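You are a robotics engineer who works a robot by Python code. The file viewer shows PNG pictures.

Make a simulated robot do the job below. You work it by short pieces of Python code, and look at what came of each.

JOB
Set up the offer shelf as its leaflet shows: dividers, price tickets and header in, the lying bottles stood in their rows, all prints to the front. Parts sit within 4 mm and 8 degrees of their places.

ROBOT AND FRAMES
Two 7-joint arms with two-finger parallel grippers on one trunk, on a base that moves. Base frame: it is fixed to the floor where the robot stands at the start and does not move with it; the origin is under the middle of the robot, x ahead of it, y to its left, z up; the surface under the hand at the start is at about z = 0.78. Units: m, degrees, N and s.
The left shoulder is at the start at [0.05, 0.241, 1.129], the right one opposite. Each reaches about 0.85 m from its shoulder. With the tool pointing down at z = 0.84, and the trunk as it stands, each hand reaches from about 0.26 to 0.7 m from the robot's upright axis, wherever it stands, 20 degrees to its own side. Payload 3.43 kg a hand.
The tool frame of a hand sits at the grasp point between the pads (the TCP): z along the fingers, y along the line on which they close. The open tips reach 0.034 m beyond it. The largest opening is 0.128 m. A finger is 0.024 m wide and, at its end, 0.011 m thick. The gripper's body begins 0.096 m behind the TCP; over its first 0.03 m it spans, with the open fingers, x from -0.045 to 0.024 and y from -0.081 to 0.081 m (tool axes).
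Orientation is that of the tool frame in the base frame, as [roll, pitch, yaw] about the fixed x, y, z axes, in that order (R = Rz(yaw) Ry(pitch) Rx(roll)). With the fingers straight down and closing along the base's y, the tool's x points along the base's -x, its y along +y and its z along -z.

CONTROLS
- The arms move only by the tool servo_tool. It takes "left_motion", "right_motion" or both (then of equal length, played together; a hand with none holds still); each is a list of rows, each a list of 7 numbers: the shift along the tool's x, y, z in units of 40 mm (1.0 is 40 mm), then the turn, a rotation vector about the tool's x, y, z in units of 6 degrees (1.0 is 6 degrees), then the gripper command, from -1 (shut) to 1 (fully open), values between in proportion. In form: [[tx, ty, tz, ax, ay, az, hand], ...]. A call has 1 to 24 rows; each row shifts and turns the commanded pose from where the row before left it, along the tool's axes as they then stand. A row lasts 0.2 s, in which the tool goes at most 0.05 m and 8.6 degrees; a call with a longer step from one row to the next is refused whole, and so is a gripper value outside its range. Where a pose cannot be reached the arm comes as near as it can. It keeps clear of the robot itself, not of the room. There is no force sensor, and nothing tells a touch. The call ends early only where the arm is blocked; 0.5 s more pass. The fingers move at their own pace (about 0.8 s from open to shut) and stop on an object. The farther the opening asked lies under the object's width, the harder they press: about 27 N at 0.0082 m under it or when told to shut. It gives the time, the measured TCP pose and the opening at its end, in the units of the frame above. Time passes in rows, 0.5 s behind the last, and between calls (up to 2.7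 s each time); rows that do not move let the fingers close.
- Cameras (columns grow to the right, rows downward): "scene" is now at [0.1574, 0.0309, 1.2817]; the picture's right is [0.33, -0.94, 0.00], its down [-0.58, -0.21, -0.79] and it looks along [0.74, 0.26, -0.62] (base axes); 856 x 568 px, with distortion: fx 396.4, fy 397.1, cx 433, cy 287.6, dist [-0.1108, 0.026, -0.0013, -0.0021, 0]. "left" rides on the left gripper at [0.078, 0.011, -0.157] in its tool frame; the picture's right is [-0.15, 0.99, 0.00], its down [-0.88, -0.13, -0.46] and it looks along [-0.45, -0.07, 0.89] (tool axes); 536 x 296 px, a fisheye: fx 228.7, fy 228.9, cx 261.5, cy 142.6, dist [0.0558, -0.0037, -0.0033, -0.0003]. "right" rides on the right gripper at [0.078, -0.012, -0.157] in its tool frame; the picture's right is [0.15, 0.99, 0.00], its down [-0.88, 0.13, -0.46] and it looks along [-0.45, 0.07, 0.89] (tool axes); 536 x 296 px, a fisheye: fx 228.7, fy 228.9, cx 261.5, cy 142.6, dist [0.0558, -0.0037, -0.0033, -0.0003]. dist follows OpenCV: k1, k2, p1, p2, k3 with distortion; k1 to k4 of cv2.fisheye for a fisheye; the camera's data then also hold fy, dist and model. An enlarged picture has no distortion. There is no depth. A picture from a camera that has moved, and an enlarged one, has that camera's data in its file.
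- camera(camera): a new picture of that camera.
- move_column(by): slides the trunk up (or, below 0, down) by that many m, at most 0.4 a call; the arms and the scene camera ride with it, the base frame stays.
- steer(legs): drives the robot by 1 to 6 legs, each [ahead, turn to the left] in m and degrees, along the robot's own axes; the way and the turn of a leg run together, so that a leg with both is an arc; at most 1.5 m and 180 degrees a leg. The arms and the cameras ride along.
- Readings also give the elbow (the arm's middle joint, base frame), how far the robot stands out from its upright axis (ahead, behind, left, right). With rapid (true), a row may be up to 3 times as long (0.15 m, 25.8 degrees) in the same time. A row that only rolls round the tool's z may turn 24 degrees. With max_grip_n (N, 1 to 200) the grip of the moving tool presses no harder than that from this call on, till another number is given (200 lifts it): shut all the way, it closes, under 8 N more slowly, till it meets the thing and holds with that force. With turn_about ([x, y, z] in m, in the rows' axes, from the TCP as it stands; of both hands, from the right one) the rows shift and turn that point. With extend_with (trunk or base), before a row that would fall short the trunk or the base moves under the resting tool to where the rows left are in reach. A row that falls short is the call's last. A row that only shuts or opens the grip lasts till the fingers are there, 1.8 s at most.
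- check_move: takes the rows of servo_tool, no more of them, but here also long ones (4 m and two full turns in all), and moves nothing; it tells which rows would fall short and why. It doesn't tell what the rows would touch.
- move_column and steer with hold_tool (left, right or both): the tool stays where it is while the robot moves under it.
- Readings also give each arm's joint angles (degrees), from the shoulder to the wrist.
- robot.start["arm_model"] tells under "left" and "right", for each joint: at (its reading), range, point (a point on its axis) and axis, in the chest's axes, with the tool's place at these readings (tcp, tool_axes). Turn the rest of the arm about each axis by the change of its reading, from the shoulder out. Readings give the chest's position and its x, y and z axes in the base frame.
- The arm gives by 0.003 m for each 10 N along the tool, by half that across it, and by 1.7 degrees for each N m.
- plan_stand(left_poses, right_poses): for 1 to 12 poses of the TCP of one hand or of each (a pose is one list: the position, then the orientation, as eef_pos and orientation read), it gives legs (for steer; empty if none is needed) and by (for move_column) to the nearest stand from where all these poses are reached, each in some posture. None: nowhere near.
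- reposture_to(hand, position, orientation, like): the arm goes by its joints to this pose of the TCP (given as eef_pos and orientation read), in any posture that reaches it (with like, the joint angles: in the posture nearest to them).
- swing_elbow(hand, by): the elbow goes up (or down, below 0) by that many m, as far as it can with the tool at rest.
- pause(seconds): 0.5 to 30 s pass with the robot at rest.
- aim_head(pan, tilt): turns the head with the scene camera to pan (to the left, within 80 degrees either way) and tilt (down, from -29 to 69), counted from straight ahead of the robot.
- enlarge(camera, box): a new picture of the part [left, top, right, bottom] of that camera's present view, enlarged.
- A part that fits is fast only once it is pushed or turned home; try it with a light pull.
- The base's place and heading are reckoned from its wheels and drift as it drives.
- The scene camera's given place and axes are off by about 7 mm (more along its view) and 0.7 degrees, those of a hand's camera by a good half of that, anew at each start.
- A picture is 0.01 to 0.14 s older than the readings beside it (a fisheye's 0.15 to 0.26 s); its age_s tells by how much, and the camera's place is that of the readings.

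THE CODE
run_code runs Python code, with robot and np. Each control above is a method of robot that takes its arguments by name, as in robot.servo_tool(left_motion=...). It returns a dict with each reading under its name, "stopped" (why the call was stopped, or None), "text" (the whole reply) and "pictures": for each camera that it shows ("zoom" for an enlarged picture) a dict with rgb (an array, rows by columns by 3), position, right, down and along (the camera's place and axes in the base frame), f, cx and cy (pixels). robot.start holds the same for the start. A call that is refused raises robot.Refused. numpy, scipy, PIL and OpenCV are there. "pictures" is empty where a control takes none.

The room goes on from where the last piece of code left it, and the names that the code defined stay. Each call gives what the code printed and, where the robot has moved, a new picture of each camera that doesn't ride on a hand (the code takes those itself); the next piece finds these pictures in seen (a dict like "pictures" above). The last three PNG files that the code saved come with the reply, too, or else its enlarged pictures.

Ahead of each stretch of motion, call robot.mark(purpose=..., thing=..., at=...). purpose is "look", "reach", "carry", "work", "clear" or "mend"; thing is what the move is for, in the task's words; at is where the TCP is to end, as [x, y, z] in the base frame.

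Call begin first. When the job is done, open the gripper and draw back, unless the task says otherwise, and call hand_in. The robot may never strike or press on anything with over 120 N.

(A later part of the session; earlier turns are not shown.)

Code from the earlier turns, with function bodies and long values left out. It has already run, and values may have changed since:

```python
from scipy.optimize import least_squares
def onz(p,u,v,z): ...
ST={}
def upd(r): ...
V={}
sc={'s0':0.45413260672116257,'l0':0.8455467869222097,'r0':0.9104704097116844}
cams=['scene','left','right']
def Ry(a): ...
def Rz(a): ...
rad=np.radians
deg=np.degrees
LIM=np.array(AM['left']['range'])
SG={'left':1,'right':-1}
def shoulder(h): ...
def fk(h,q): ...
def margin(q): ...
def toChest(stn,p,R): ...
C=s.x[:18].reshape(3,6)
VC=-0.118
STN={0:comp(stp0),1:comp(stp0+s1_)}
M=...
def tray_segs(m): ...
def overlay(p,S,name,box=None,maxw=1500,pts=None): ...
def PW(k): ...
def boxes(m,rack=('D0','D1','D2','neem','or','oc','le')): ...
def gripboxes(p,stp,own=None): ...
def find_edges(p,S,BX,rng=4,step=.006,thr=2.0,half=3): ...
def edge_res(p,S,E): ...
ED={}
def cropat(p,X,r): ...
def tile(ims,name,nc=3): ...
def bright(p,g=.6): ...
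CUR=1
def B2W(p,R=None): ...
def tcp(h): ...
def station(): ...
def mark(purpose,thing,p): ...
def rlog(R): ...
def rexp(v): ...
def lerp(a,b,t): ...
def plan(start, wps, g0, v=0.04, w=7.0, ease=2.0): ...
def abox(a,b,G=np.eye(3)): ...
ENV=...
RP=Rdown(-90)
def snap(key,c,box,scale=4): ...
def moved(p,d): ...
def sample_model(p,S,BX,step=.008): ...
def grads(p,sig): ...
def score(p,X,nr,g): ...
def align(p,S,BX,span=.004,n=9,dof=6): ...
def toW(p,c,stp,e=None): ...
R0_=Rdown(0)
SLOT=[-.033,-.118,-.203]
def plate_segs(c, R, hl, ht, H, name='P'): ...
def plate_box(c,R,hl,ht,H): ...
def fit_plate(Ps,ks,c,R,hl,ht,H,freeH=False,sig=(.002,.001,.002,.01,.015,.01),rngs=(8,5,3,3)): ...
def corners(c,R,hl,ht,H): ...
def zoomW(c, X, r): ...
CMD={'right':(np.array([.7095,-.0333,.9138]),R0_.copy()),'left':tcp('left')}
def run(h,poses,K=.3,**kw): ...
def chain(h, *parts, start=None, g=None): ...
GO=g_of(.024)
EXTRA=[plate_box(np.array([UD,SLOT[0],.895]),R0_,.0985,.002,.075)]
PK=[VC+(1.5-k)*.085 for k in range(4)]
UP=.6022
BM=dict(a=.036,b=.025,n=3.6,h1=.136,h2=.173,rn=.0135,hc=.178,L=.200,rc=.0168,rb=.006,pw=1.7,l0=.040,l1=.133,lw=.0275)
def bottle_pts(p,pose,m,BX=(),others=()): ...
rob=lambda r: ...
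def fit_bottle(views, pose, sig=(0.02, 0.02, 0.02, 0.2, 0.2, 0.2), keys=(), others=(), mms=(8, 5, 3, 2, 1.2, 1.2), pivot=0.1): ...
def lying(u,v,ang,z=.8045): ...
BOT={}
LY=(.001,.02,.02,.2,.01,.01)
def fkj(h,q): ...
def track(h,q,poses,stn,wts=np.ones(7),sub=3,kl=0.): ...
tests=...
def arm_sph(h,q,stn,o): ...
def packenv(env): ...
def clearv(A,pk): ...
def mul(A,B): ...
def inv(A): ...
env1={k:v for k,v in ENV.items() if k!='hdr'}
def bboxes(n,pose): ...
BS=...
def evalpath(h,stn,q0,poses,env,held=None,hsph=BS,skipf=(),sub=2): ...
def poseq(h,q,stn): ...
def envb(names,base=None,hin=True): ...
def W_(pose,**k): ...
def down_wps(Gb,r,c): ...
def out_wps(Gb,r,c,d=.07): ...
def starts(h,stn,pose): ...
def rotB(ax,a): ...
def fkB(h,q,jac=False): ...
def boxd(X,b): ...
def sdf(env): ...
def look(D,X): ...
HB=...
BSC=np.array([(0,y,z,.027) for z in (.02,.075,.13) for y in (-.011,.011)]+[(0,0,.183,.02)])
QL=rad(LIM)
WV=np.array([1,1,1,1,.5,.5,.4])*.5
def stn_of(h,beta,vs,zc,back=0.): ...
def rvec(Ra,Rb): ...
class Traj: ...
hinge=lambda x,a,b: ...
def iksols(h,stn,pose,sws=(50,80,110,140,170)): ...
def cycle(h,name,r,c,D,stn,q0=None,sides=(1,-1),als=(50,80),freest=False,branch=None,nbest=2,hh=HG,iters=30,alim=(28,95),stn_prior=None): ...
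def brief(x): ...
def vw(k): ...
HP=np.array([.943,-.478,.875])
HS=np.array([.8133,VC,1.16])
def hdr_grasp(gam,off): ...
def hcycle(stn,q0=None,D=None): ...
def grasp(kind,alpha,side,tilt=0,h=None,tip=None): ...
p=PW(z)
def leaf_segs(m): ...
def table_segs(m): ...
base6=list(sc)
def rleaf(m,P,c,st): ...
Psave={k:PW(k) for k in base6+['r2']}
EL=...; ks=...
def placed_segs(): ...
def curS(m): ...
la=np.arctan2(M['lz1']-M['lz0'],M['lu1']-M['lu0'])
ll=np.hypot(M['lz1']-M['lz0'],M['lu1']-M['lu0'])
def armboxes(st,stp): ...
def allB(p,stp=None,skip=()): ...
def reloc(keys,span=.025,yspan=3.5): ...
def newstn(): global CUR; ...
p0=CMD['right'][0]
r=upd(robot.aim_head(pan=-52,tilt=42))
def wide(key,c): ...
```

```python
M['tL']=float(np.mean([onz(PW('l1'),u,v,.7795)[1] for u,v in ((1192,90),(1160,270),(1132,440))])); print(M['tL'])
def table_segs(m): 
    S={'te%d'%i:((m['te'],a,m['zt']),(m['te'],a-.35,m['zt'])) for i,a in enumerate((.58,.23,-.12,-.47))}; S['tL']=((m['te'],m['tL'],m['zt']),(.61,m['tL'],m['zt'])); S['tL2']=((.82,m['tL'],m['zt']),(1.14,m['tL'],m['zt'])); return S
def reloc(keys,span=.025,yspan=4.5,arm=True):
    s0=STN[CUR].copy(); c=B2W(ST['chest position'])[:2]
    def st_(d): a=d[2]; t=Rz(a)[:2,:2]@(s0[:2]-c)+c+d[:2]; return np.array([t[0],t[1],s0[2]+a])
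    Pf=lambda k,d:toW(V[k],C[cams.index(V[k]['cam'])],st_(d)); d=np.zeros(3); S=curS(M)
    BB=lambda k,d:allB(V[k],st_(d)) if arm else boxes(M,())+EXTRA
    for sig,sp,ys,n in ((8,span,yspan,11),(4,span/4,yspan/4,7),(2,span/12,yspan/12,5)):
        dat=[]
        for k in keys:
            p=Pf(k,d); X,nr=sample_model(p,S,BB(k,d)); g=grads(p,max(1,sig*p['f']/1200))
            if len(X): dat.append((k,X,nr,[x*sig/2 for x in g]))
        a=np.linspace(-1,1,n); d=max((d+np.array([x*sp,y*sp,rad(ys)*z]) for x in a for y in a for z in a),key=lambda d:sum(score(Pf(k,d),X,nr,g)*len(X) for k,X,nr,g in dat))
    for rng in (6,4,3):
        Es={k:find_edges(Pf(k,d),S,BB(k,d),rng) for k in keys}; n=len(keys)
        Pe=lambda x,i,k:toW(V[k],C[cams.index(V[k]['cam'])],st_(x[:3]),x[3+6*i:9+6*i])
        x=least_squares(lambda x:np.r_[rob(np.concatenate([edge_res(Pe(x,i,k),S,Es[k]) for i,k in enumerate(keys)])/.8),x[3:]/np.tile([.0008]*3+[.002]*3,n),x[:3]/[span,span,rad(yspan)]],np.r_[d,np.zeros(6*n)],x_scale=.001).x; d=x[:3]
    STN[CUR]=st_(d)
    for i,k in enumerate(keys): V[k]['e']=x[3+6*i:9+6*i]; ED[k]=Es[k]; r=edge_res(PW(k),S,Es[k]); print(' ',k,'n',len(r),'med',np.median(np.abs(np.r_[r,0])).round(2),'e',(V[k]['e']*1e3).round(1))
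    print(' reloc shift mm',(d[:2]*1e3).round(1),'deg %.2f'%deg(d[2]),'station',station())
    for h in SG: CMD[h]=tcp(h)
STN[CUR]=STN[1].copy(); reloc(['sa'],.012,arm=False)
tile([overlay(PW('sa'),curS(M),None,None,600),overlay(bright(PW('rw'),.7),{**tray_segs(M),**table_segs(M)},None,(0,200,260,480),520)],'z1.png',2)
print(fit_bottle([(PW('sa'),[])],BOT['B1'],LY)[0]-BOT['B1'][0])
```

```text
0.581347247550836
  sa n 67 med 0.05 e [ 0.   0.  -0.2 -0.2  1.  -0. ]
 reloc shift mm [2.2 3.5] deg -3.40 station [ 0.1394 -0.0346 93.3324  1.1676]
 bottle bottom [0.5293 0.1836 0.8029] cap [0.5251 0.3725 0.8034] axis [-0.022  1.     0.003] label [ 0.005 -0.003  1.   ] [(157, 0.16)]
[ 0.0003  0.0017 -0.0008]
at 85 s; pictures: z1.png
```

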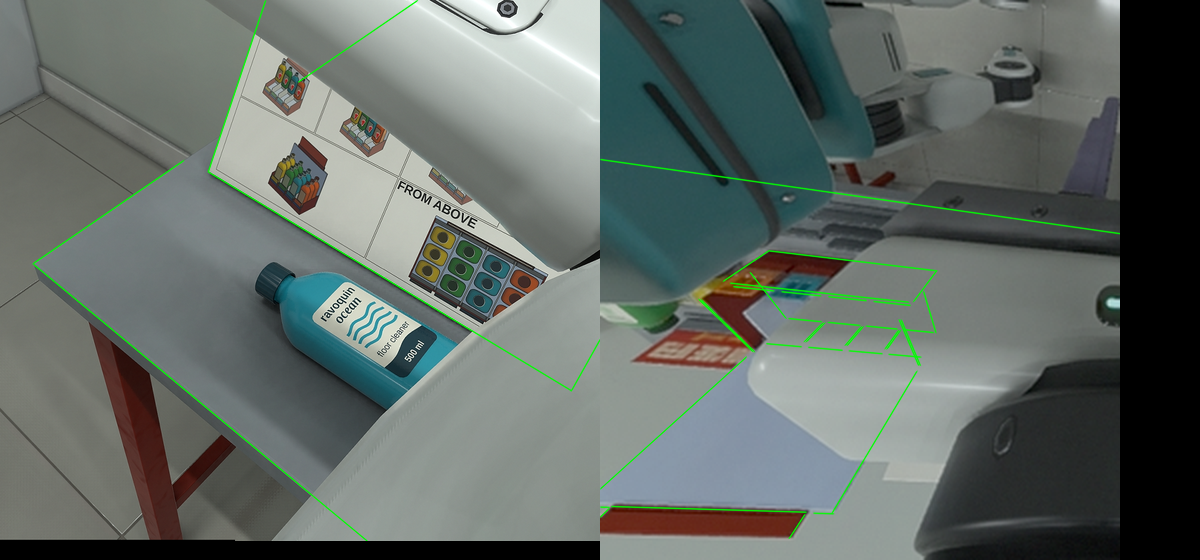

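```python
r=upd(robot.steer(legs=[[-0.57,-1.0]])); print(r['stopped'],r['robot x, y, heading'],r['time_s']); newstn(); print(station())
```

```text
None [0.4367, -0.481, 120.4] 87.8
[ 0.1705 -0.6258 92.9728  1.1676]
at 88 s; pictures: scene
```

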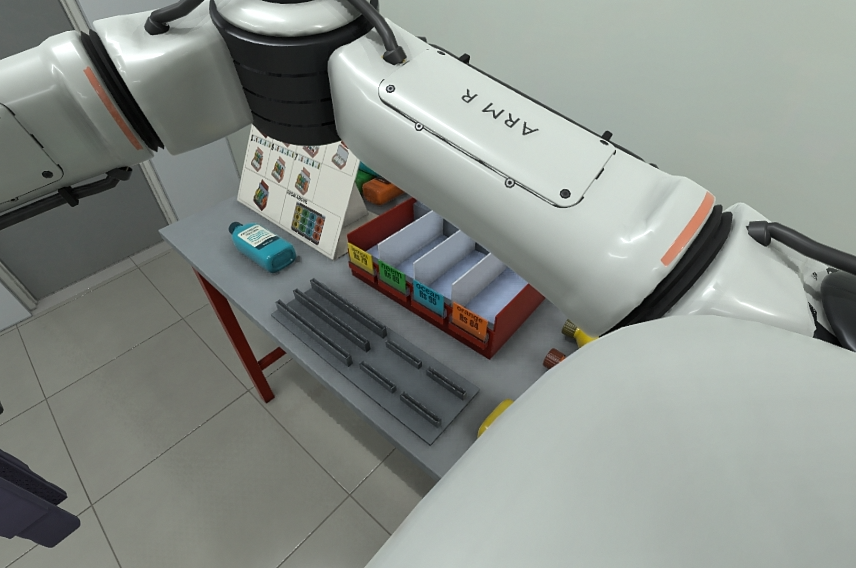

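```python
snap('sa','scene',[150,120,560,480],3); reloc(['sa'],.025,2.,arm=False)
overlay(PW('sa'),curS(M),'z1.png',None,800)
qn=lambda h:np.array(ST[h+'_joint angles'])
DH=sdf(envb(['G1','O1','Y2','Y1','Y3','B3'],hin=False)); XH=hcycle(station(),qn('right'),DH); brief(XH); print(XH['Q'].round().astype(int))
```

```text
sa n 304 med 0.15 e [-0.   0.  -0.9  1.5  0.9 -0. ]
 reloc shift mm [-0.3  6.1] deg -0.36 station [ 0.1702 -0.6198 92.6108  1.1676]
   hdr 3.1 side 0 al 24 [0.01] {'clr': (0.014, 3, 20), 'slf': 0.146, 'lim': 12, 'q4': 38, 'key': 0.03, 'nul': 1} [133, 130, -97, 63, -105, 91, -64] [128, 72, -101, 50, -89, 94, -20]
[[ 109    2 -104   79  -69   81  -16]
 [ 113   40 -107   99  -64   85  -17]
 [ 121   77 -110  105  -72   95  -25]
 [ 128  107 -102   99  -92  103  -40]
 [ 128  120  -93   81 -102  103  -53]
 [ 128  126  -87   66 -104   98  -59]
 [ 133  130  -97   63 -105   91  -64]
 [ 130  127  -90   65 -104   96  -61]
 [ 132  116  -94   61 -101   99  -52]
 [ 134  103  -98   57  -97  100  -44]
 [ 134   91 -100   51  -93   99  -38]
 [ 134   78 -100   45  -92   99  -31]
 [ 132   64 -100   39  -91   99  -24]
 [ 128   72 -101   50  -89   94  -20]
 [ 132   64 -100   38  -91   99  -24]]
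at 88 s; pictures: z1.png
```

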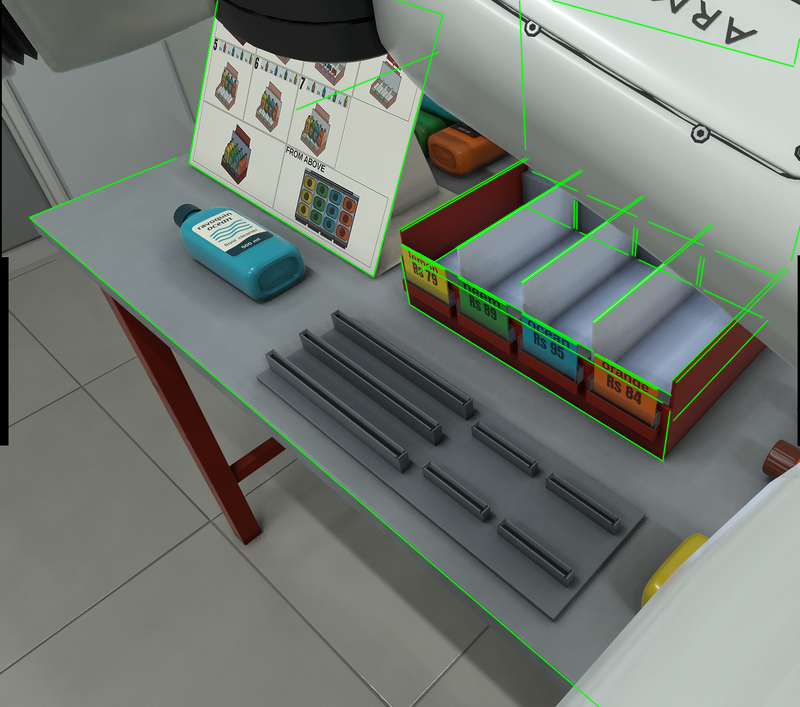

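```python
def jwps(x,a,b,end=None,mid=True):
    h=x['h']; stn=x['sp']['stn']; Q=x['Q']; K=x['sp']['keys']; w=[]
    for i in range(a+1,b+1):
        if mid and not (i in K and i-1 in K): w.append(W_(poseq(h,(Q[i-1]+Q[i])/2,stn),b=.04))
        w.append(W_(K[i][:2] if i in K and K[i][2]>30 else poseq(h,Q[i],stn),b=.02 if i in K else .04))
    if end is not None: w[-1]=W_(end)
    return w
def verify(h,ps,env,held=None,skipf=('table',),hsph=BS):
    s,W,qs=evalpath(h,station(),qn(h),ps,env,held,hsph,skipf); print(' check',len(ps),'rows',W,'end q',qs[-1].round().astype(int).tolist()); return s
gam=XH['par'][0]; dH,RH=hdr_grasp(gam,0.); EH=envb(['G1','O1','Y2','Y1','Y3','B3'],hin=False); EH['hdr']=ENV['hdr']
ps=plan(CMD['right'],jwps(XH,0,XH['ig']-1,(HP+dH+[0,0,.07],RH)),GO,.045,7.5)
s=verify('right',ps,EH); assert s>.01
mark('reach','header',HP+dH); run('right',ps)
p=wide('rw','right'); overlay(bright(p,.7),{**curS(M),**plate_segs(HP,RP,.13,.0015,.06)},'z1.png',None,1000);
```

```text
check 24 rows {'f:back': (0.015, 16), 'lim': (0.02, 17), 'holder': (0.028, 15), 'reach': (0.03, 23)} end q [128, 127, -86, 65, -105, 99, -61]
!! stopped in row 20 (right hand): the arm was blocked; the commanded pose is now the measured one [-0.1334  0.1653  0.0678] [-5.5448 -4.9648 26.3965]
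time_s: 92.1
left_eef_pos: [0.0411, -0.2795, 1.2337]
left_orientation: [-179.8, -0.2, -59.3]
left_opening: 0.128
left_joint angles: [134.7, 46.4, -92.9, 95.6, 125.9, -114.9, 56.8]
left_elbow: [-0.0589, -0.5264, 1.3331]
right_eef_pos: [0.8654, 0.0812, 1.0074]
right_orientation: [176.3, -17.6, 145.5]

right t 92.1 p [ 0.8096 -0.3192  1.0074] z [-0.083  0.297 -0.951] x [-0.444  0.844  0.302] open 0.0177 q [126, 115, -97, 90, -94, 102, -48] sw 61 chest z 1.172 stopped stopped in row 20 (right hand): the arm was blocked; the commanded pose is now the measured one
Traceback (most recent call last):
  File "code78", line 14, in <module>
    mark('reach','header',HP+dH); run('right',ps)
                                  ~~~^^^^^^^^^^^^
  File "code33", line 10, in run
    CMD[h]=m; print('!!',r['stopped'],ep,er); print(r['text'][:300]); report(h); raise RuntimeError('stopped')
                                                                                 ^^^^^^^^^^^^^^^^^^^^^^^^^^^^^
RuntimeError: stopped
at 92 s; pictures: scene
```

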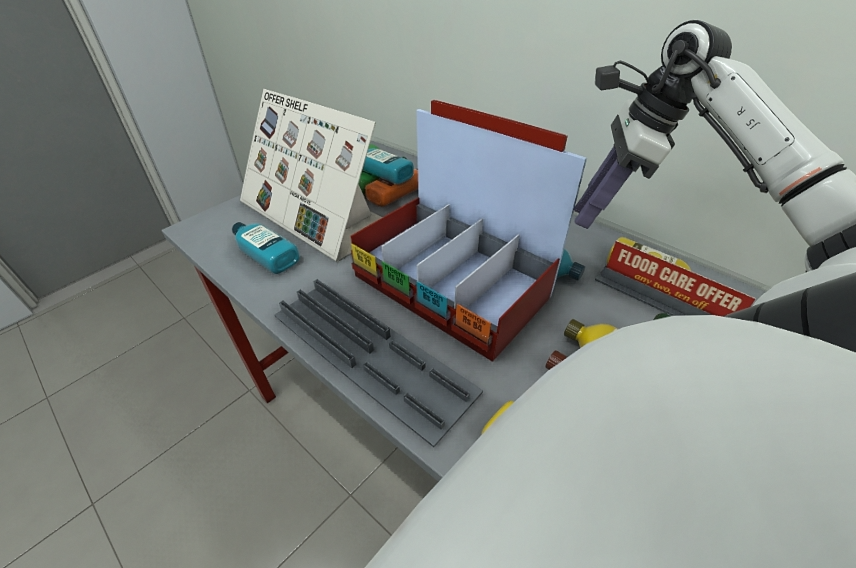

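```python
print(ST['text'][-420:])
snap('sb','scene',[150,80,640,480],3); p=PW('sb')
fix={**leaf_segs(M),**table_segs(M)}; q,_=align(p,fix,boxes(M,())+EXTRA,.002,5); q2,_=align(q,{**tray_segs(M),**placed_segs()},boxes(M,())+EXTRA,.004,9)
a=overlay(q,curS(M),None,None,900); z=zoomW('scene',(.81,-.30,.98),30); tile([a,z['rgb'][:,200:656]],'z1.png',2)
```

```text
ool's z of: [220.0, -120.0]
trunk travel left (down, up): [-0.342, 0.059]
robot x, y, heading: [0.4364, -0.4821, 120.6]
stands out: [0.421, 0.28, 0.517, 0.733]
chest position: [0.435, -0.4806, 1.172]
chest axes: [[-0.5079, 0.8614, -0.0006], [-0.8614, -0.5079, -0.0018], [-0.0019, -0.0004, 1.0]]
head pan, tilt: [-51.9, 42.0]
stopped in row 20 (right hand): the arm was blocked; the commanded pose is now the measured one
 align: shift mm [-0.6  1.8 -0.3] deg [-0.02  0.02  0.02] n 183 med 0.07
 align: shift mm [-2.5 -0.1  1.1] deg [-0.06 -0.05 -0.09] n 323 med 0.1
at 92 s; pictures: z1.png
```

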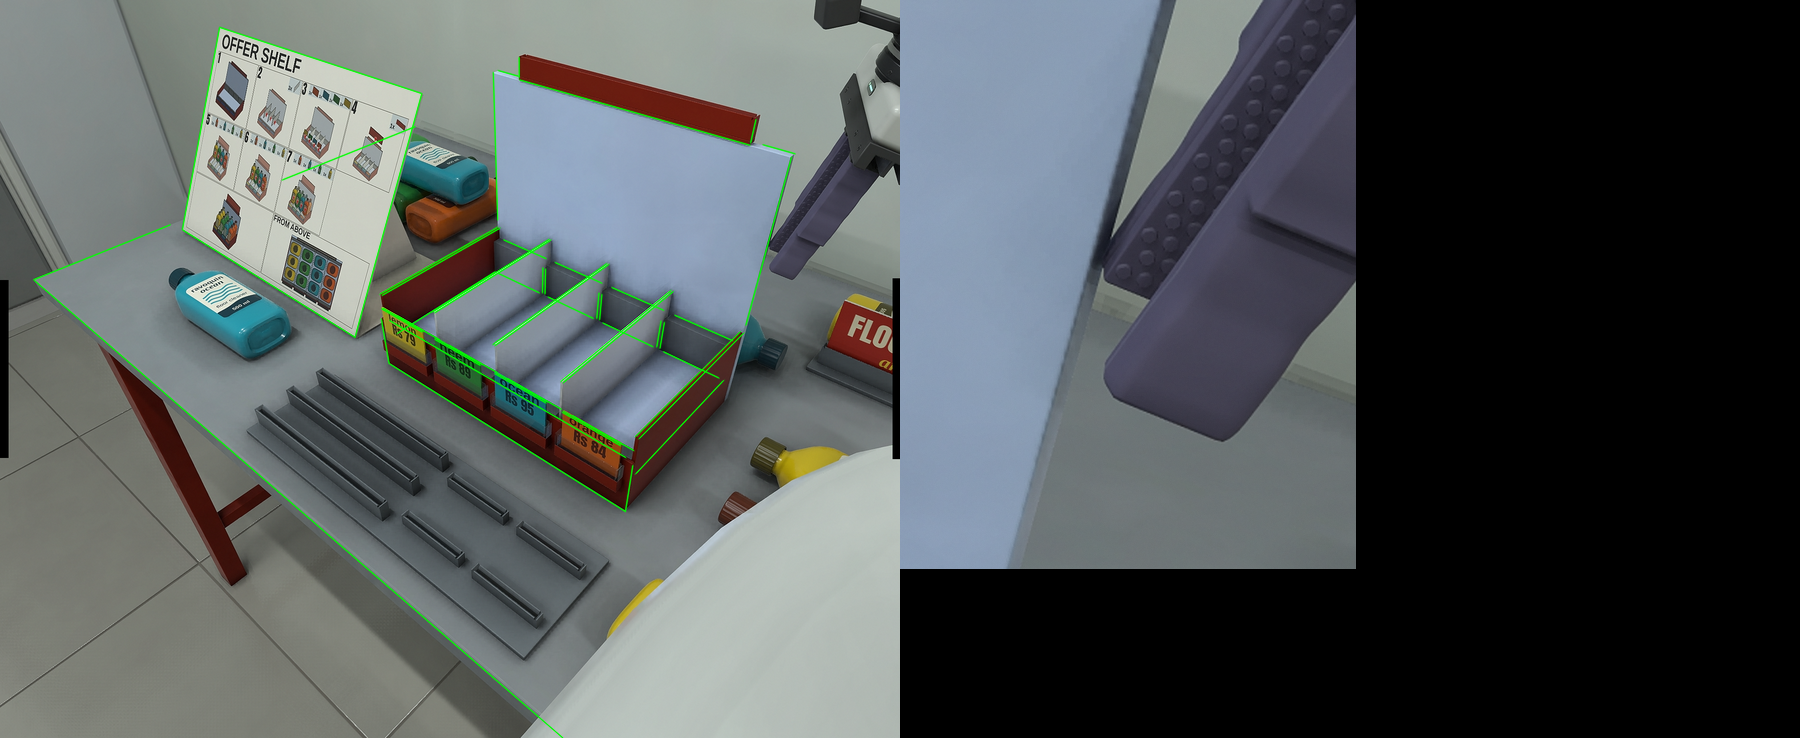

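```python
def dense(start,ps,n=3):
    out=[]; prev=start
    for p,R,g in ps:
        out+=[(*lerp(prev,(p,R),t),g) for t in np.arange(1,n+1)/n]; prev=(p,R)
    return out
def verify(h,ps,env,held=None,skipf=('table',),hsph=BS,i0=0,stn=None,q0=None,start=None,quiet=False):
    # true clearances (m) along a densely sampled path; the number after each is the row
    stn=station() if stn is None else stn; q0=qn(h) if q0 is None else q0; dp=dense(CMD[h] if start is None else start,ps); tr=track(h,q0,dp,stn,sub=1); pk=packenv(env); W={}; ex=dict(err=0,lim=99,q4=999,slf=9)
    for i,((q,e),(p,R,g)) in enumerate(zip(tr,dp)):
        A,sc_=arm_sph(h,q,stn,(g+1)*.064); ex=dict(err=max(ex['err'],e),lim=min(ex['lim'],margin(q)),q4=min(ex['q4'],q[3]),slf=min(ex['slf'],sc_))
        if i<3*i0: continue
        L=[('',clearv(A[44:],pk)),('f:',clearv(A[:44],pk))]
        if held is not None: t,Rb=mul((p,R),held); L.append(('h:',clearv(np.c_[t+hsph[:,:3]@Rb.T,hsph[:,3]],pk)))
        for pre,ds in L:
            for n,d in zip(pk[0],ds):
                if not(pre=='f:' and n in skipf) and d<W.get(pre+n,(9,))[0]: W[pre+n]=(round(float(d),3),i//3)
    W=dict(sorted(W.items(),key=lambda kv:kv[1][0])[:6])
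    if not quiet: print(' check',len(ps),'rows',W,{k:round(float(v),3) for k,v in ex.items()},'end q',tr[-1][0].round().astype(int).tolist())
    return min(v[0] for v in W.values()) if ex['err']<.002 and ex['lim']>3 else -1
reloc(['sb'],.005,.5,arm=False)
p0,Rn=CMD['right']; mark('mend','header',HP+dH+[0,0,.07])
ps=plan(CMD['right'],[dict(p=p0+[-.008,-.05,.005],R=Rn,v=.02,b=.025),dict(p=(.92,-.47,.99),R=RH,b=.04),dict(p=HP+dH+[0,0,.07],R=RH)],GO,.04,7.5)
s=verify('right',ps,EH,i0=3); assert s>.025
run('right',ps)
p=wide('rw','right'); overlay(bright(p,.7),{**tray_segs(M),**plate_segs(HP,RP,.13,.0015,.06)},'z1.png',None,900);
```

```text
sb n 506 med 0.16 e [-0.1  0.   0.2 -0.9 -0.6 -0.1]
 reloc shift mm [-2.6  1.6] deg -0.05 station [ 0.1645 -0.6144 92.727   1.172 ]
 check 10 rows {'f:hdr': (0.034, 9), 'f:back': (0.048, 3), 'f:Y3': (0.078, 9), 'back': (0.087, 3), 'f:Y3c': (0.092, 9), 'f:hstand': (0.095, 9)} {'err': 0.0, 'lim': 7.941, 'q4': 63.043, 'slf': 0.279} end q [126, 127, -86, 63, -103, 97, -62]
right t 94.6 p [ 0.9412 -0.4838  0.9357] z [-0.015  0.415 -0.91 ] x [-0.01   0.91   0.415] open 0.0241 q [114, 127, -89, 63, -90, 90, -62] sw 65 chest z 1.1706 stopped None
   rows 10 err mm [-1.8  0.7 -3.9] deg [0.38 0.55 0.85]
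at 95 s; pictures: scene, z1.png
```

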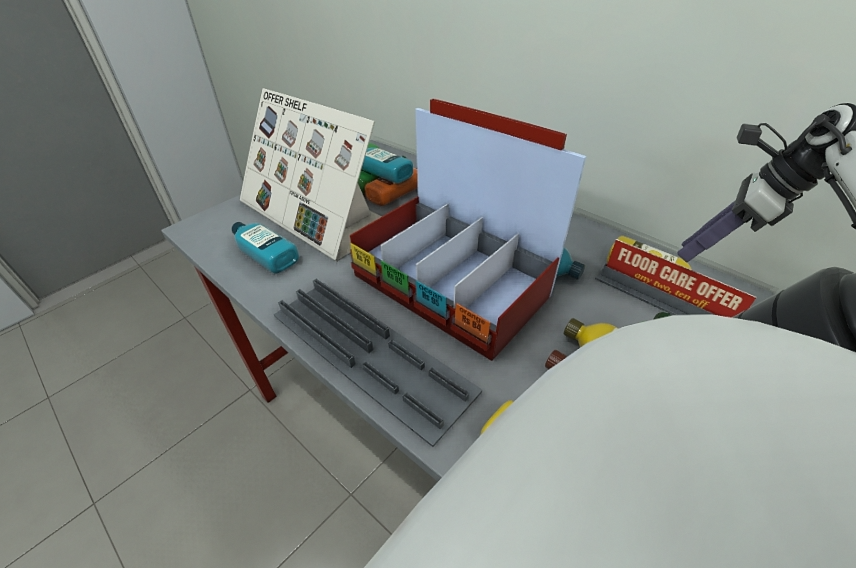

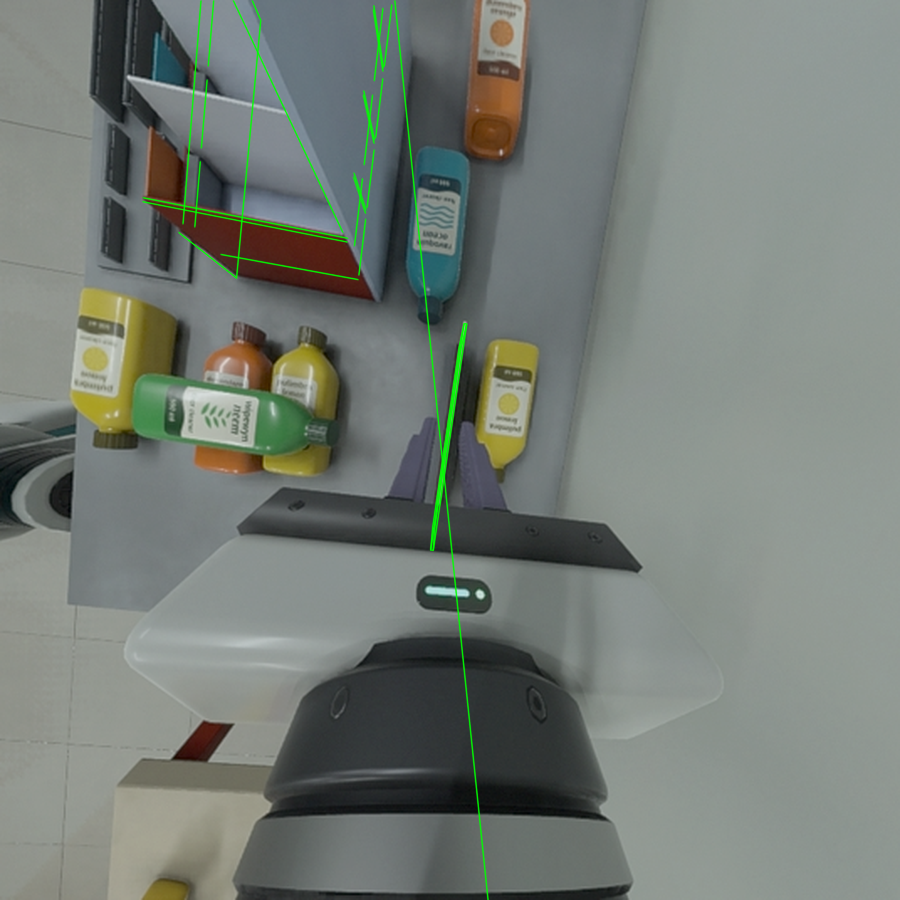

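```python
def alignv(k,extra=(),span=.002,n=5,skip=(),sr=.003):
    p=PW(k); S=curS(M); BX=allB(V[k],skip=skip)+list(extra)
    if V[k]['cam']=='scene': BX=boxes(M,())+EXTRA+gripboxes(V[k],STN[V[k]['stn']])+list(extra)
    X,nr=sample_model(p,S,BX); g=grads(p,1.8); a=np.linspace(-span,span,n)
    d=max((np.array([x,y,z,0,0,0]) for x in a for y in a for z in (-.001,0,.001)),key=lambda d:score(moved(p,d),X,nr,g))
    for rng in (6,4,3):
        E=find_edges(moved(p,d),S,BX,rng)
        d=least_squares(lambda d:np.r_[rob(edge_res(moved(p,d),S,E)/.8),d[:3]/.0015,d[3:]/sr],d,x_scale=.001).x
    q=moved(p,d); E=find_edges(q,S,BX,3); r=edge_res(q,S,E); ED[k]=E; t,R=p['tool']; q['tool']=(q['position']+rexp(d[3:])@(t-p['position']),rexp(d[3:])@R)
    print('  ',k,'shift mm',((q['tool'][0]-t)*1e3).round(1),'deg',deg(d[3:]).round(2),'n',len(r),'med',np.median(np.abs(np.r_[r,0])).round(2)); return q
snap('rh','right',[30,0,340,215],3); Ph=alignv('rh'); wide('rw','right'); Pw=dict(Ph,**{k:V['rw'][k] for k in('rgb','f','cx','cy')})
gb=gripboxes(V['rh'],STN[CUR])+boxes(M,())+[ENV['hdr']]
HD=fit_plate([Ph,PW('s0'),PW('s1'),PW('r1')],['rh','s0','s1','r1'],HP,RP,.13,.0015,.06,sig=(.003,.003,.003,.005,.005,.01)); print(corners(*HD))
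BOT['B3']=fit_bottle([(Ph,gb),(Pw,gb)],lying(.885,-.125,-90),LY,mms=(15,10,6,3,2,1.2))
BOT['Y3']=fit_bottle([(Ph,gb),vw('r1'),vw('s1')],BOT['Y3'],LY)
BOT['O2']=fit_bottle([(Pw,gb),vw('s0'),vw('s1'),vw('l0'),vw('l1')],lying(.93,-.065,90),LY,mms=(12,8,5,3,2,1.2))
BOT['Y2']=fit_bottle([(Ph,gb),vw('s0'),vw('r0'),vw('s1')],BOT['Y2'],LY,others=[BOT['G1'],BOT['O1']])
BOT['O1']=fit_bottle([(Ph,gb),vw('s0'),vw('r0'),vw('s1'),vw('r1')],BOT['O1'],LY,others=[BOT['G1']])
BOT['G1']=fit_bottle([(Ph,gb),vw('s0'),vw('r0'),vw('s1')],BOT['G1'],LY)
uv=np.vstack([bottle_pts(Ph,BOT[n],BM,gb)[1] for n in ('B3','Y3','Y2','O1','G1')]); overlay(bright(Ph,.7),plate_segs(*HD),'z1.png',None,1100,pts=uv); print(Ph['tool'][0])
```

```text
rh shift mm [-0.6 -1.9 -0.4] deg [-0.1   0.18 -0.03] n 33 med 0.35
 plate shift mm [ 0.2 -0.6  0.6] deg [ 0.2   0.13 -0.02] H 0.06 [(71, 0.27), (113, 0.32), (79, 0.4), (0, 0.0)]
[[ 0.9424 -0.3478  0.8747]
 [ 0.9425 -0.6078  0.8741]
 [ 0.9422 -0.3477  0.8147]
 [ 0.9423 -0.6077  0.8141]]
 bottle bottom [ 0.884  -0.1177  0.8053] cap [ 0.8933 -0.3065  0.8066] axis [ 0.05  -0.999  0.007] label [-0.004  0.007  1.   ] [(101, 0.34), (224, 0.23)]
 bottle bottom [ 1.0175 -0.334   0.8051] cap [ 1.0201 -0.5229  0.8039] axis [ 0.014 -1.    -0.006] label [-0.01  -0.007  1.   ] [(89, 0.25), (18, 0.38)]
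 bottle bottom [ 0.9419 -0.0643  0.8052] cap [0.9298 0.1243 0.8041] axis [-0.064  0.998 -0.006] label [0.002 0.006 1.   ] [(94, 0.27), (85, 0.21), (85, 0.28), (6, 1.12)]
 bottle bottom [ 0.7368 -0.5584  0.8045] cap [ 0.7385 -0.3694  0.8045] axis [0.009 1.    0.   ] label [ 0.001 -0.     1.   ] [(162, 0.3), (143, 0.52), (79, 0.68), (142, 0.59)]
 bottle bottom [ 0.6502 -0.5674  0.8043] cap [ 0.6548 -0.3785  0.8049] axis [0.024 1.    0.003] label [-0.004 -0.003  1.   ] [(104, 0.64), (175, 0.56), (146, 0.61), (149, 0.64), (154, 0.71)]
 bottle bottom [ 0.6077 -0.4912  0.8531] cap [ 0.7967 -0.4927  0.8536] axis [ 1.    -0.008  0.003] label [-0.003 -0.     1.   ] [(213, 1.02), (182, 0.3), (64, 0.46), (126, 0.44)]
[ 0.9406 -0.4857  0.9353]
at 95 s; pictures: z1.png
```

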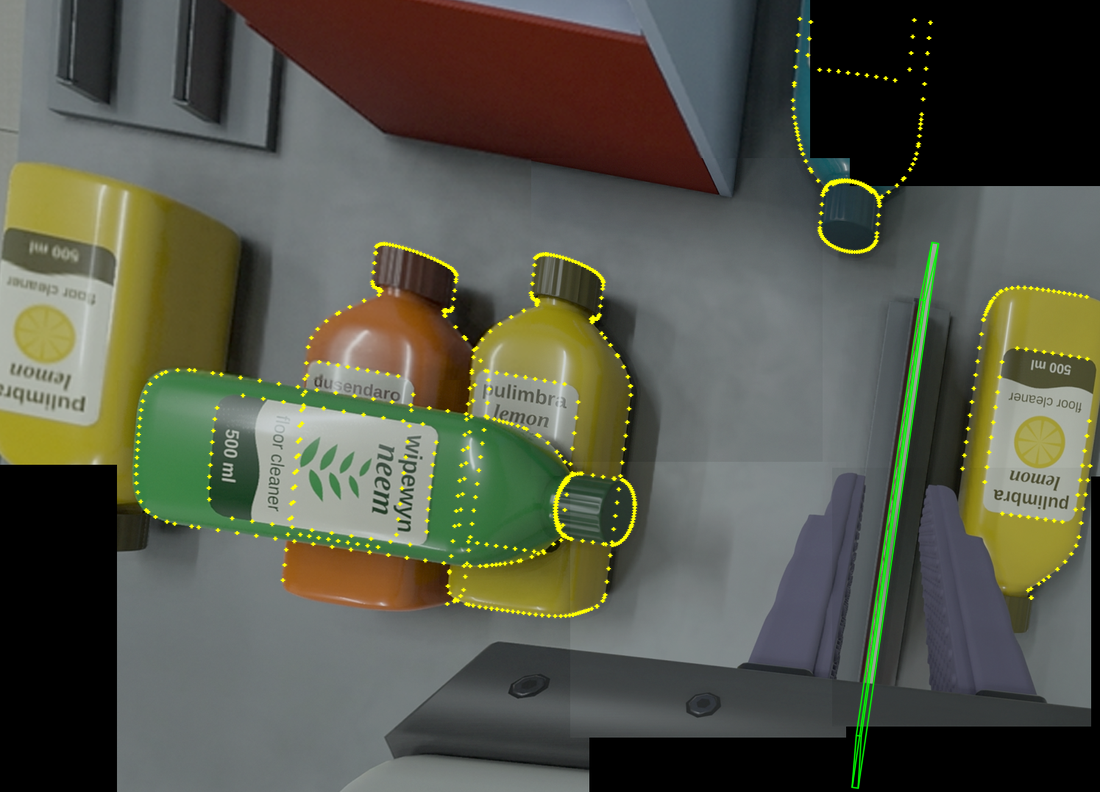

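```python
HP=HD[0].copy(); CMD['right']=Ph['tool']
mark('reach','header',HP+dH)
run('right',chain('right',[dict(p=HP+dH+[0,0,.03],R=RH,b=.01,v=.025),dict(p=HP+dH,R=RH,v=.02),dict(ease=1.5)],-1))
GH=inv((dH,RH)); HSPH=np.array([(0,y,z,.006) for y in np.linspace(-.126,.126,12) for z in(-.083,-.04,-.004)])
g0=CMD['right'][0]; HOV=np.array([.8133,VC,1.192])
ps=plan(CMD['right'],[dict(p=g0+[0,0,.05],R=RH,v=.025,b=.01),dict(p=(.92,-.44,1.10),R=RH,b=.06),dict(p=(.86,-.30,1.235),R=RH,b=.06),dict(p=HOV+dH+[0,0,.025],R=RH,b=.015),dict(p=HOV+dH,R=RH,v=.015)],-1,.04)
EH=envb(['G1','O1','Y2','Y1','Y3','B3','O2'],hin=False); verify('right',ps,EH,GH,hsph=HSPH,i0=4); verify('right',ps[:-4],EH,GH,hsph=HSPH,i0=4)
```

```text
right t 96.7 p [ 0.9431 -0.4816  0.8711] z [ 0.001  0.412 -0.911] x [-0.002  0.911  0.412] open 0.0022 q [120, 129, -100, 62, -91, 82, -64] sw 69 chest z 1.1686 stopped None
   rows 6 err mm [0.7 2.8 2.1] deg [ 0.18 -0.09  0.06]
 check 20 rows {'h:holder': (0.01, 19), 'h:back': (0.034, 19), 'f:holder': (0.059, 19), 'h:Y3': (0.069, 4), 'h:B3c': (0.069, 4), 'h:hstand': (0.075, 4)} {'err': 0.0, 'lim': 1.364, 'q4': 42.86, 'slf': 0.273} end q [-22, 118, 25, 46, -60, 86, -25]
 check 16 rows {'h:holder': (0.044, 15), 'h:back': (0.068, 15), 'h:Y3': (0.069, 4), 'h:B3c': (0.069, 4), 'h:hstand': (0.075, 4), 'h:B3': (0.087, 4)} {'err': 0.0, 'lim': 1.364, 'q4': 49.232, 'slf': 0.273} end q [-7, 115, 21, 49, -66, 94, -26]
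at 97 s; pictures: scene
```

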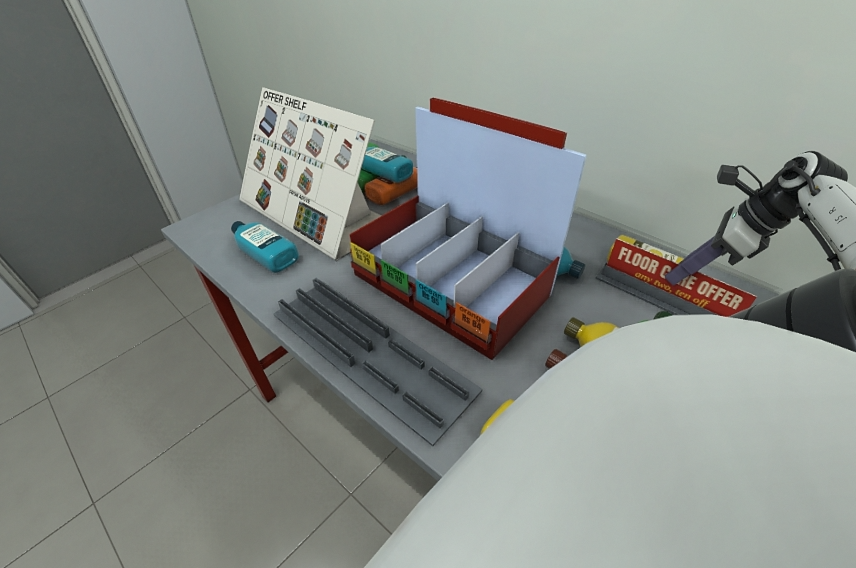

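```python
AV=dict(th=20.,k=0.)
def track(h,q,poses,stn,wts=None,sub=3,dt=1.):
    q=np.array(q,float); out=[]; p0,R0,_=fkj(h,q); prev=(p0,R0)
    for p,R,g in poses:
        tg=toChest(stn,p,R)
        for t in np.arange(1,sub+1)/sub:
            pt,Rt=lerp(prev,tg,t)
            for it in range(2):
                pc,Rc,J=fkj(h,q); e=np.r_[pt-pc,rlog(Rt@Rc.T)]; free=np.ones(7)
                push=(np.maximum(AV['th']-(q-LIM[:,0]),0)-np.maximum(AV['th']-(LIM[:,1]-q),0))*AV['k']*dt/sub*(it==0); push[3]=0
                for _ in range(3):
                    Wi=np.diag(free); Jp=Wi@J.T@np.linalg.inv(J@Wi@J.T+1e-5*np.eye(6)); z=push*free; dq=deg(Jp@e)+z-Jp@(J@z); bad=((q+dq<LIM[:,0]+1)&(dq<0))|((q+dq>LIM[:,1]-1)&(dq>0))
                    if not (bad&(free>0)).any(): break
                    free[bad]=0
                q=q+np.clip(dq,-25,25)
        prev=tg; pc,Rc,_=fkj(h,q); out.append((q.copy(),np.linalg.norm(tg[0]-pc)+.2*np.linalg.norm(rlog(tg[1]@Rc.T))))
    return out
S1_=np.array([.1356,-.039,0,1.129]); SRs=station()
LOG=[(S1_,*t) for t in tests]+[(SRs,[126,115,-97,90,-94,102,-48],[dict(p=(.80,-.369,1.012),R=RH*0+poseq('right',[126,115,-97,90,-94,102,-48],SRs)[1],v=.02),dict(p=(.92,-.47,.99),R=RH),dict(p=(.941,-.485,.9355),R=RH)],[114,127,-89,63,-90,90,-62]),
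(SRs,[114,127,-89,63,-90,90,-62],[dict(p=(.943,-.482,.871),R=RH,v=.02)],[120,129,-100,62,-91,82,-64])]
for th_,k_ in ((20,0),(15,.5),(20,.2),(20,.5),(25,.1),(25,.3),(30,.1),(30,.2),(40,.05)):
    AV.update(th=th_,k=k_); es=[]
    for s_,q0,wp,q1 in LOG:
        ps_=plan(poseq('right',q0,s_),wp,0); ps_+=[ps_[-1]]*2; o=track('right',q0,ps_,s_,sub=2)[-1][0]; es.append((o-q1)[[0,2,4,5]].round().astype(int).tolist())
    print(th_,k_,es)
```

```text
20 0 [[-7, 7, -7, 6], [0, -1, 1, 0], [-1, 2, 0, 1], [0, 0, 0, 0], [13, 3, -13, 8], [0, 0, 0, 1]]
15 0.5 [[-1, 1, -1, 1], [0, -1, 1, 0], [-1, 2, 0, 1], [0, 0, 0, 0], [9, 2, -9, 5], [0, 0, 0, 1]]
20 0.2 [[-3, 3, -2, 2], [0, -1, 1, 0], [-1, 2, 0, 1], [0, 0, 0, 0], [9, 2, -9, 5], [0, 0, 0, 1]]
20 0.5 [[2, -2, 3, -2], [0, -1, 1, 0], [-1, 2, 0, 1], [0, 0, 0, 0], [5, 1, -6, 3], [0, 0, 0, 1]]
25 0.1 [[-4, 4, -3, 3], [0, -1, 1, 0], [-1, 2, 0, 1], [0, 0, 0, 0], [9, 2, -10, 6], [0, 0, 0, 1]]
25 0.3 [[1, -2, 2, -2], [0, -1, 1, 0], [-1, 2, 0, 1], [0, 0, 0, 0], [4, 1, -5, 2], [0, 0, 0, 0]]
30 0.1 [[-3, 2, -2, 2], [0, -1, 1, 0], [-1, 2, 0, 1], [0, 1, 0, 0], [8, 2, -9, 5], [-1, 0, 0, 0]]
30 0.2 [[1, -1, 2, -1], [0, -1, 1, 0], [-1, 2, 0, 1], [0, 1, -1, 0], [4, 1, -5, 2], [-1, 0, 1, 0]]
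40 0.05 [[-3, 3, -3, 3], [0, -1, 1, 0], [-2, 2, 0, 1], [0, 1, -1, 0], [9, 2, -10, 5], [-1, 0, 1, 0]]
at 97 s; pictures: none, as the robot has not moved
```

```python
AV.update(th=25.,k=.3)
def _res(s,Q,sp,info=False):
    stn=sp['stn']; G=Rz(rad(stn[2])); o=np.array([stn[0],stn[1],stn[3]]); Qa,Qb=Q[:,:-1],Q[:,1:]; dq=Qb-Qa
    Qs=np.stack([Qa+dq/4,Qa+dq/2,Qa+dq*.75,Qb],2); p,R,E,W,n=fkB(s.h,Qs,True); S=shoulder(s.h); pa,Ra,_,_=fkB(s.h,Qa)
    F=np.array([(0,sg*(s.o/2+.007),z,.014) for sg in(1,-1) for z in(.023,-.015,-.06)]); Bh=np.c_[sp['held'][0]+BSC[:,:3]@sp['held'][1].T,BSC[:,3]] if 'hsph' not in sp else sp['hsph']
    Tl=np.vstack([HB,F,Bh]); X=p[...,None,:]+Tl[:,:3]@np.swapaxes(R,-1,-2); t=np.linspace(0,.8,5)[:,None]
    X=np.concatenate([E[...,None,:]+(W-E)[...,None,:]*t,X,S+(E-S)[...,None,:]*np.array([[.5],[.75]])],-2); r=np.r_[.064-.007*t[:,0],Tl[:,3],.062,.062]
    m=np.ones((s.N-1,len(r))); i0=5+len(HB); m[:,i0:i0+6]=s.fing[:,None]; m[:,i0+6:-2]=s.held[:,None]; m=m[None,:,None,:]
    Xw=X@G.T+o; d=look(s.D,Xw)-r
    for b,a,c in s.obst: d[:,a:c]=np.minimum(d[:,a:c],boxd(Xw[:,a:c],b)-r)
    K_=sp['keys']; near=np.array([(i in K_)+(i+1 in K_) for i in range(s.N-1)]); cl=np.tile(np.array([.045,.032,.025])[near][:,None],(1,len(r))); cl[:,i0:-2]-=.01
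    hd=np.maximum(cl[None,:,None,:]-d,0)*m
    ds=np.minimum(np.linalg.norm(np.maximum(np.abs(X-[0,0,-.15])-[.10,.11,.2],0),axis=-1)-.05,np.linalg.norm(X-[.06,0,.16],axis=-1)-.115)
    for c in s.idle: ds=np.minimum(ds,np.linalg.norm(X-c[:3],axis=-1)-c[3])
    ds=np.minimum(ds,np.where(np.arange(len(r))>=4,np.linalg.norm(X-S,axis=-1)-.1,9))-r; ms=np.ones_like(m); ms[...,-2:]=0; ms[...,i0+6:-2]=m[...,i0+6:-2]; hs=np.maximum(.04-ds,0)*ms
    mg=np.minimum(Qb-QL[:,0],QL[:,1]-Qb); lim=np.maximum(rad(10)-mg,0)+.25*np.maximum(rad(22)-mg,0); lim[...,3]=np.maximum(np.maximum(rad(22)-Qb[...,3],Qb[...,3]-rad(134)),0)
    nul=(n[:,:,1]*dq).sum(-1,keepdims=True)*s.nw[:,None]; pw=p[:,:,-1]@G.T+o; Rw=G@R[:,:,-1]; K=np.zeros(Qb.shape[:2]+(6,))
    for i,(kp,kR,wp,wr) in K_.items(): K[:,i-1,:3]=(pw[:,i-1]-kp)*wp; K[:,i-1,3:]=rvec(Rw[:,i-1],kR)*wr
    sing=np.maximum(rad(20)-np.abs(Qs[:,:,1::2,5]),0)*.7; B=len(Q)
    out=np.concatenate([dq*WV,(p[:,:,-1]-pa)*3,rvec(R[:,:,-1],Ra)*.6,nul*5,lim*8,sing,K,np.sqrt((hd**2).sum(2)+1e-12)*28,np.sqrt((hs**2).sum(2)+1e-12)*28],-1)
    if info:
        dd=np.where(m>0,d,9)[0]; k=np.unravel_index(dd.argmin(),dd.shape)
        return dict(clr=(round(float(dd.min()),3),int(k[0]),int(k[2])),slf=round(float(np.where(ms>0,ds,9).min()),3),lim=round(float(deg(mg.min()))),q4=round(float(deg(Qb[...,3].min()))),key=round(float(np.abs(K).max()),2),nul=round(float(deg(np.abs(nul).sum()))))
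    return out
Traj.res=_res
def free_plan(h,pre,post,D,nfree=5,held=None,hsph=None,o=.03,q0=None,stn=None,nb=3,obst=()):
    # pre: key poses right after the start; post: key poses at the end
    q0=qn(h) if q0 is None else q0; stn=station() if stn is None else stn; a=len(pre); b=a+nfree+1; N=b+len(post); keys={i+1:(*k,80,16) for i,k in enumerate(pre)}; keys.update({b+i:(*k,80,16) for i,k in enumerate(post)})
    sp=dict(stn=stn,keys=keys,held=held or (np.zeros(3),np.eye(3)),pres=np.zeros(0))
    if hsph is not None: sp['hsph']=np.c_[held[0]+hsph[:,:3]@held[1].T,hsph[:,3]]
    seg=np.arange(N-1); fr=(seg>=a)&(seg<b); T=Traj(h,N,lambda par:sp,D,fr,fr*(held is not None),o,q0,[(x,0,b) for x in obst]); out=[]
    for qb in sorted(iksols(h,stn,post[0]),key=lambda q:(np.abs(q-q0)*WV).sum()+3*max(0,15-margin(q)))[:nb]:
        x=T.solve(np.array([q0+(qb-q0)*np.clip((i-a)/(b-a),0,1) for i in range(N)]),[]); x.update(h=h,b=b); out.append(x)
    x=min(out,key=lambda x:x['cost']); print(' plan',x['cost'],x['info'],x['Q'][-1].round().astype(int).tolist()); return x
DH=sdf(EH); HS7=np.array([(0,y,-.075,.014) for y in np.linspace(-.12,.12,7)])
x=free_plan('right',[(g0+[0,0,.05],RH)],[(HOV+dH+[0,0,.025],RH),(HOV+dH,RH)],DH,held=GH,hsph=HS7)
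w=jwps(x,0,len(x['Q'])-1); w[0]['v']=.025; w[-1]['v']=.015; ps=plan(CMD['right'],w,-1,.04)
verify('right',ps[:-3],EH,GH,hsph=HSPH,i0=4); print(x['Q'].round().astype(int))
```

```text
plan 0.65 {'clr': (0.022, 6, 28), 'slf': 0.272, 'lim': 17, 'q4': 33, 'key': 0.02, 'nul': 2} [140, 69, -114, 46, -85, 96, -22]
 check 15 rows {'h:holder': (0.022, 14), 'h:hstand': (0.03, 4), 'h:B3': (0.031, 4), 'h:B3c': (0.038, 4), 'h:back': (0.04, 14), 'h:Y3': (0.045, 4)} {'err': 0.0, 'lim': 17.959, 'q4': 33.675, 'slf': 0.273} end q [139, 68, -111, 38, -86, 97, -29]
[[ 120  129 -100   62  -91   82  -64]
 [ 115  128  -92   63  -91   88  -62]
 [ 121  117  -97   55  -85   89  -60]
 [ 128  107 -105   45  -78   88  -59]
 [ 130   94 -113   36  -69   87  -57]
 [ 132   82 -112   33  -74   90  -49]
 [ 139   73 -113   34  -83   93  -39]
 [ 141   65 -114   40  -84   98  -24]
 [ 140   69 -114   46  -85   96  -22]]
at 97 s; pictures: none, as the robot has not moved
```

```python
mark('carry','header',HS+dH); run('right',ps)
t,R=tcp('right'); hp=mul((t,R),GH); pb=plate_box(hp[0],RP,.135,.004,.09)
snap('ra','right',[190,0,340,215],4); snap('sa','scene',[400,20,620,260],5)
Pr=alignv('ra',[pb]); Ps=alignv('sa',[pb])
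def holder_segs(): return {'hf':((.8084,VC+.134,1.0925),(.8084,VC-.134,1.0925)),'hb':((.8182,VC+.134,1.0925),(.8182,VC-.134,1.0925))}
hp=mul(Pr['tool'],GH); S={**plate_segs(hp[0],hp[1]@RP,.13,.0015,.085),**holder_segs()}
tile([overlay(bright(Pr,.7),S,None,None,560),overlay(Ps,S,None,None,800)],'z1.png',2)
```

```text
right t 100.8 p [ 0.8151 -0.1232  1.189 ] z [ 0.005  0.405 -0.914] x [0.003 0.914 0.405] open 0.0022 q [141, 68, -116, 45, -84, 96, -22] sw 75 chest z 1.1669 stopped None
   rows 18 err mm [1.8 1.3 2.4] deg [-0.22 -0.18 -0.28]
   ra shift mm [-0.1 -1.   0.4] deg [0.14 0.05 0.12] n 131 med 0.17
   sa shift mm [ 0.8 -1.6  0.2] deg [0.01 0.01 0.04] n 157 med 0.08
at 101 s; pictures: scene, z1.png
```

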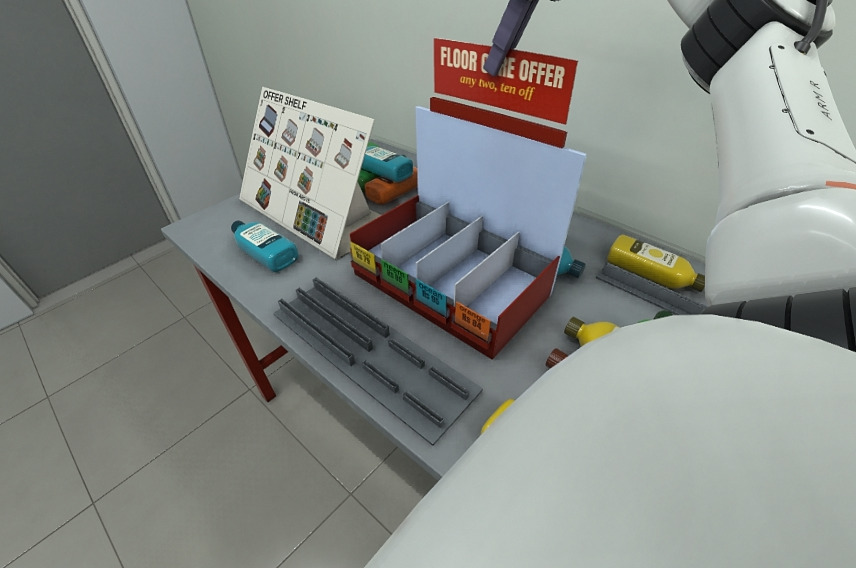

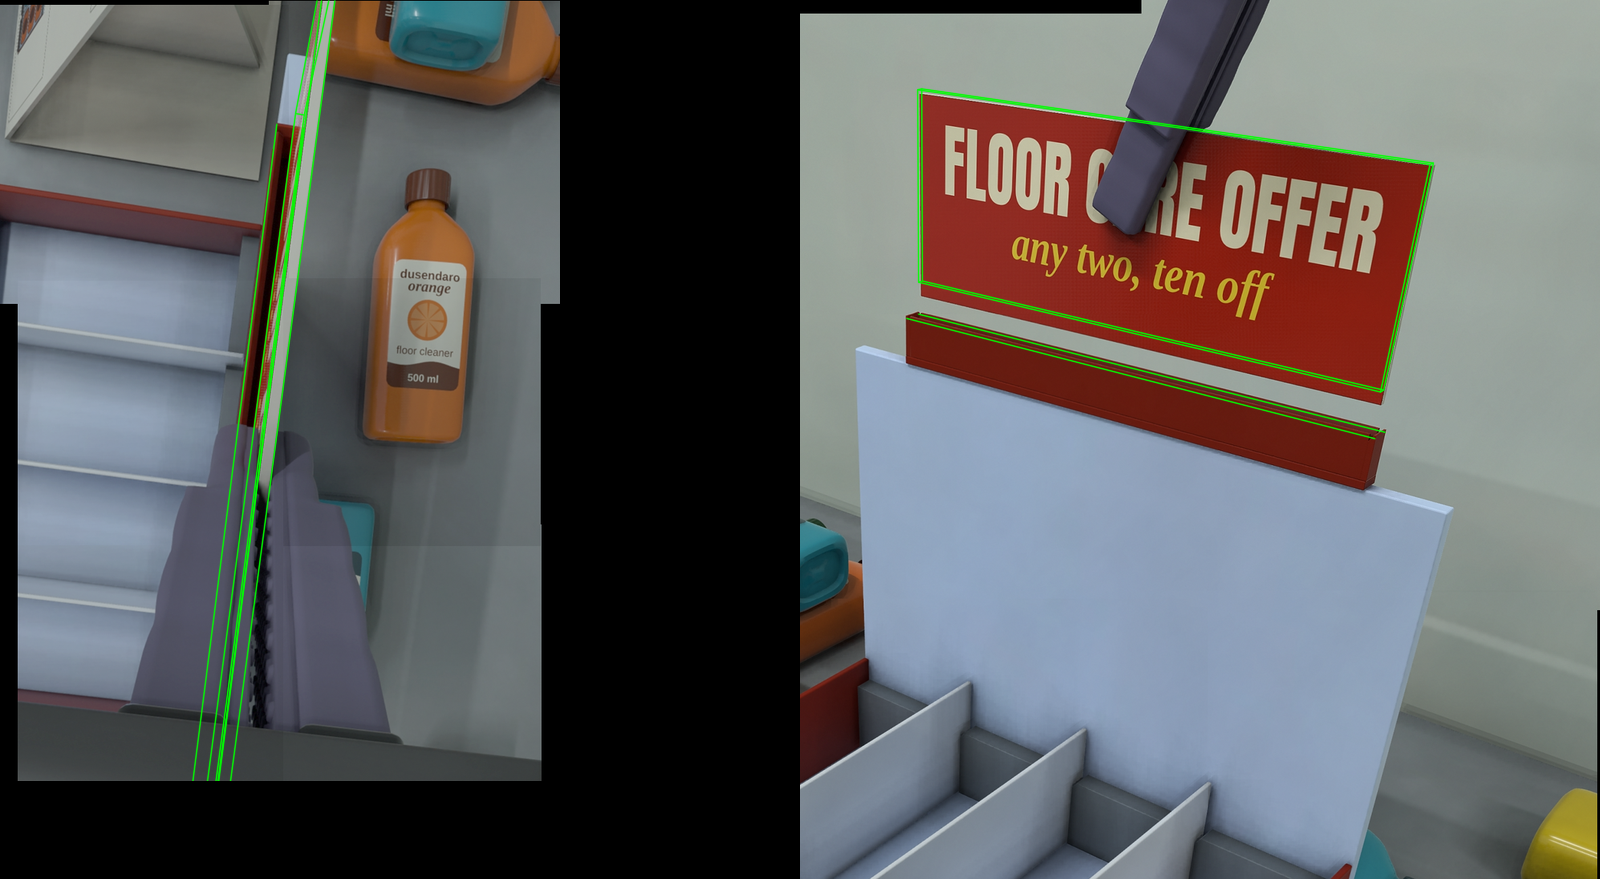

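```python
pl=fit_plate([Pr,Ps],['ra','sa'],hp[0]-[0,0,.001],hp[1]@RP,.13,.0014,.09,freeH=True,sig=(.002,.001,.002,.007,.01,.007),rngs=(10,6,4,3,3)); c=corners(*pl); print(c)
S={**plate_segs(*pl),**holder_segs()}
tile([overlay(bright(Pr,.6),S,None,cropat(Pr,(.8133,.016,1.094),90),450),overlay(bright(Pr,.6),{},None,cropat(Pr,(.8133,.016,1.094),90),450),overlay(bright(Ps,.7),S,None,cropat(Ps,(.8133,.014,1.096),60),450),overlay(bright(Ps,.7),S,None,cropat(Ps,(.8133,-.25,1.096),60),450)],'z1.png',4)
BOT['O2']=fit_bottle([(Pr,gripboxes(V['ra'],STN[CUR])),vw('s0'),vw('s1'),vw('l0')],BOT['O2'],LY)
```

```text
plate shift mm [-1.   0.2  0.2] deg [ 0.14 -0.27 -0.01] H 0.0897 [(44, 0.22), (130, 0.11)]
[[ 0.8155  0.0113  1.1928]
 [ 0.8149 -0.2487  1.1944]
 [ 0.8155  0.0107  1.1031]
 [ 0.8148 -0.2493  1.1047]]
 bottle bottom [ 0.9449 -0.0636  0.803 ] cap [0.931  0.1249 0.8035] axis [-0.073  0.997  0.003] label [ 0.002 -0.003  1.   ] [(207, 0.31), (81, 0.31), (83, 0.29)]
at 101 s; pictures: z1.png
```

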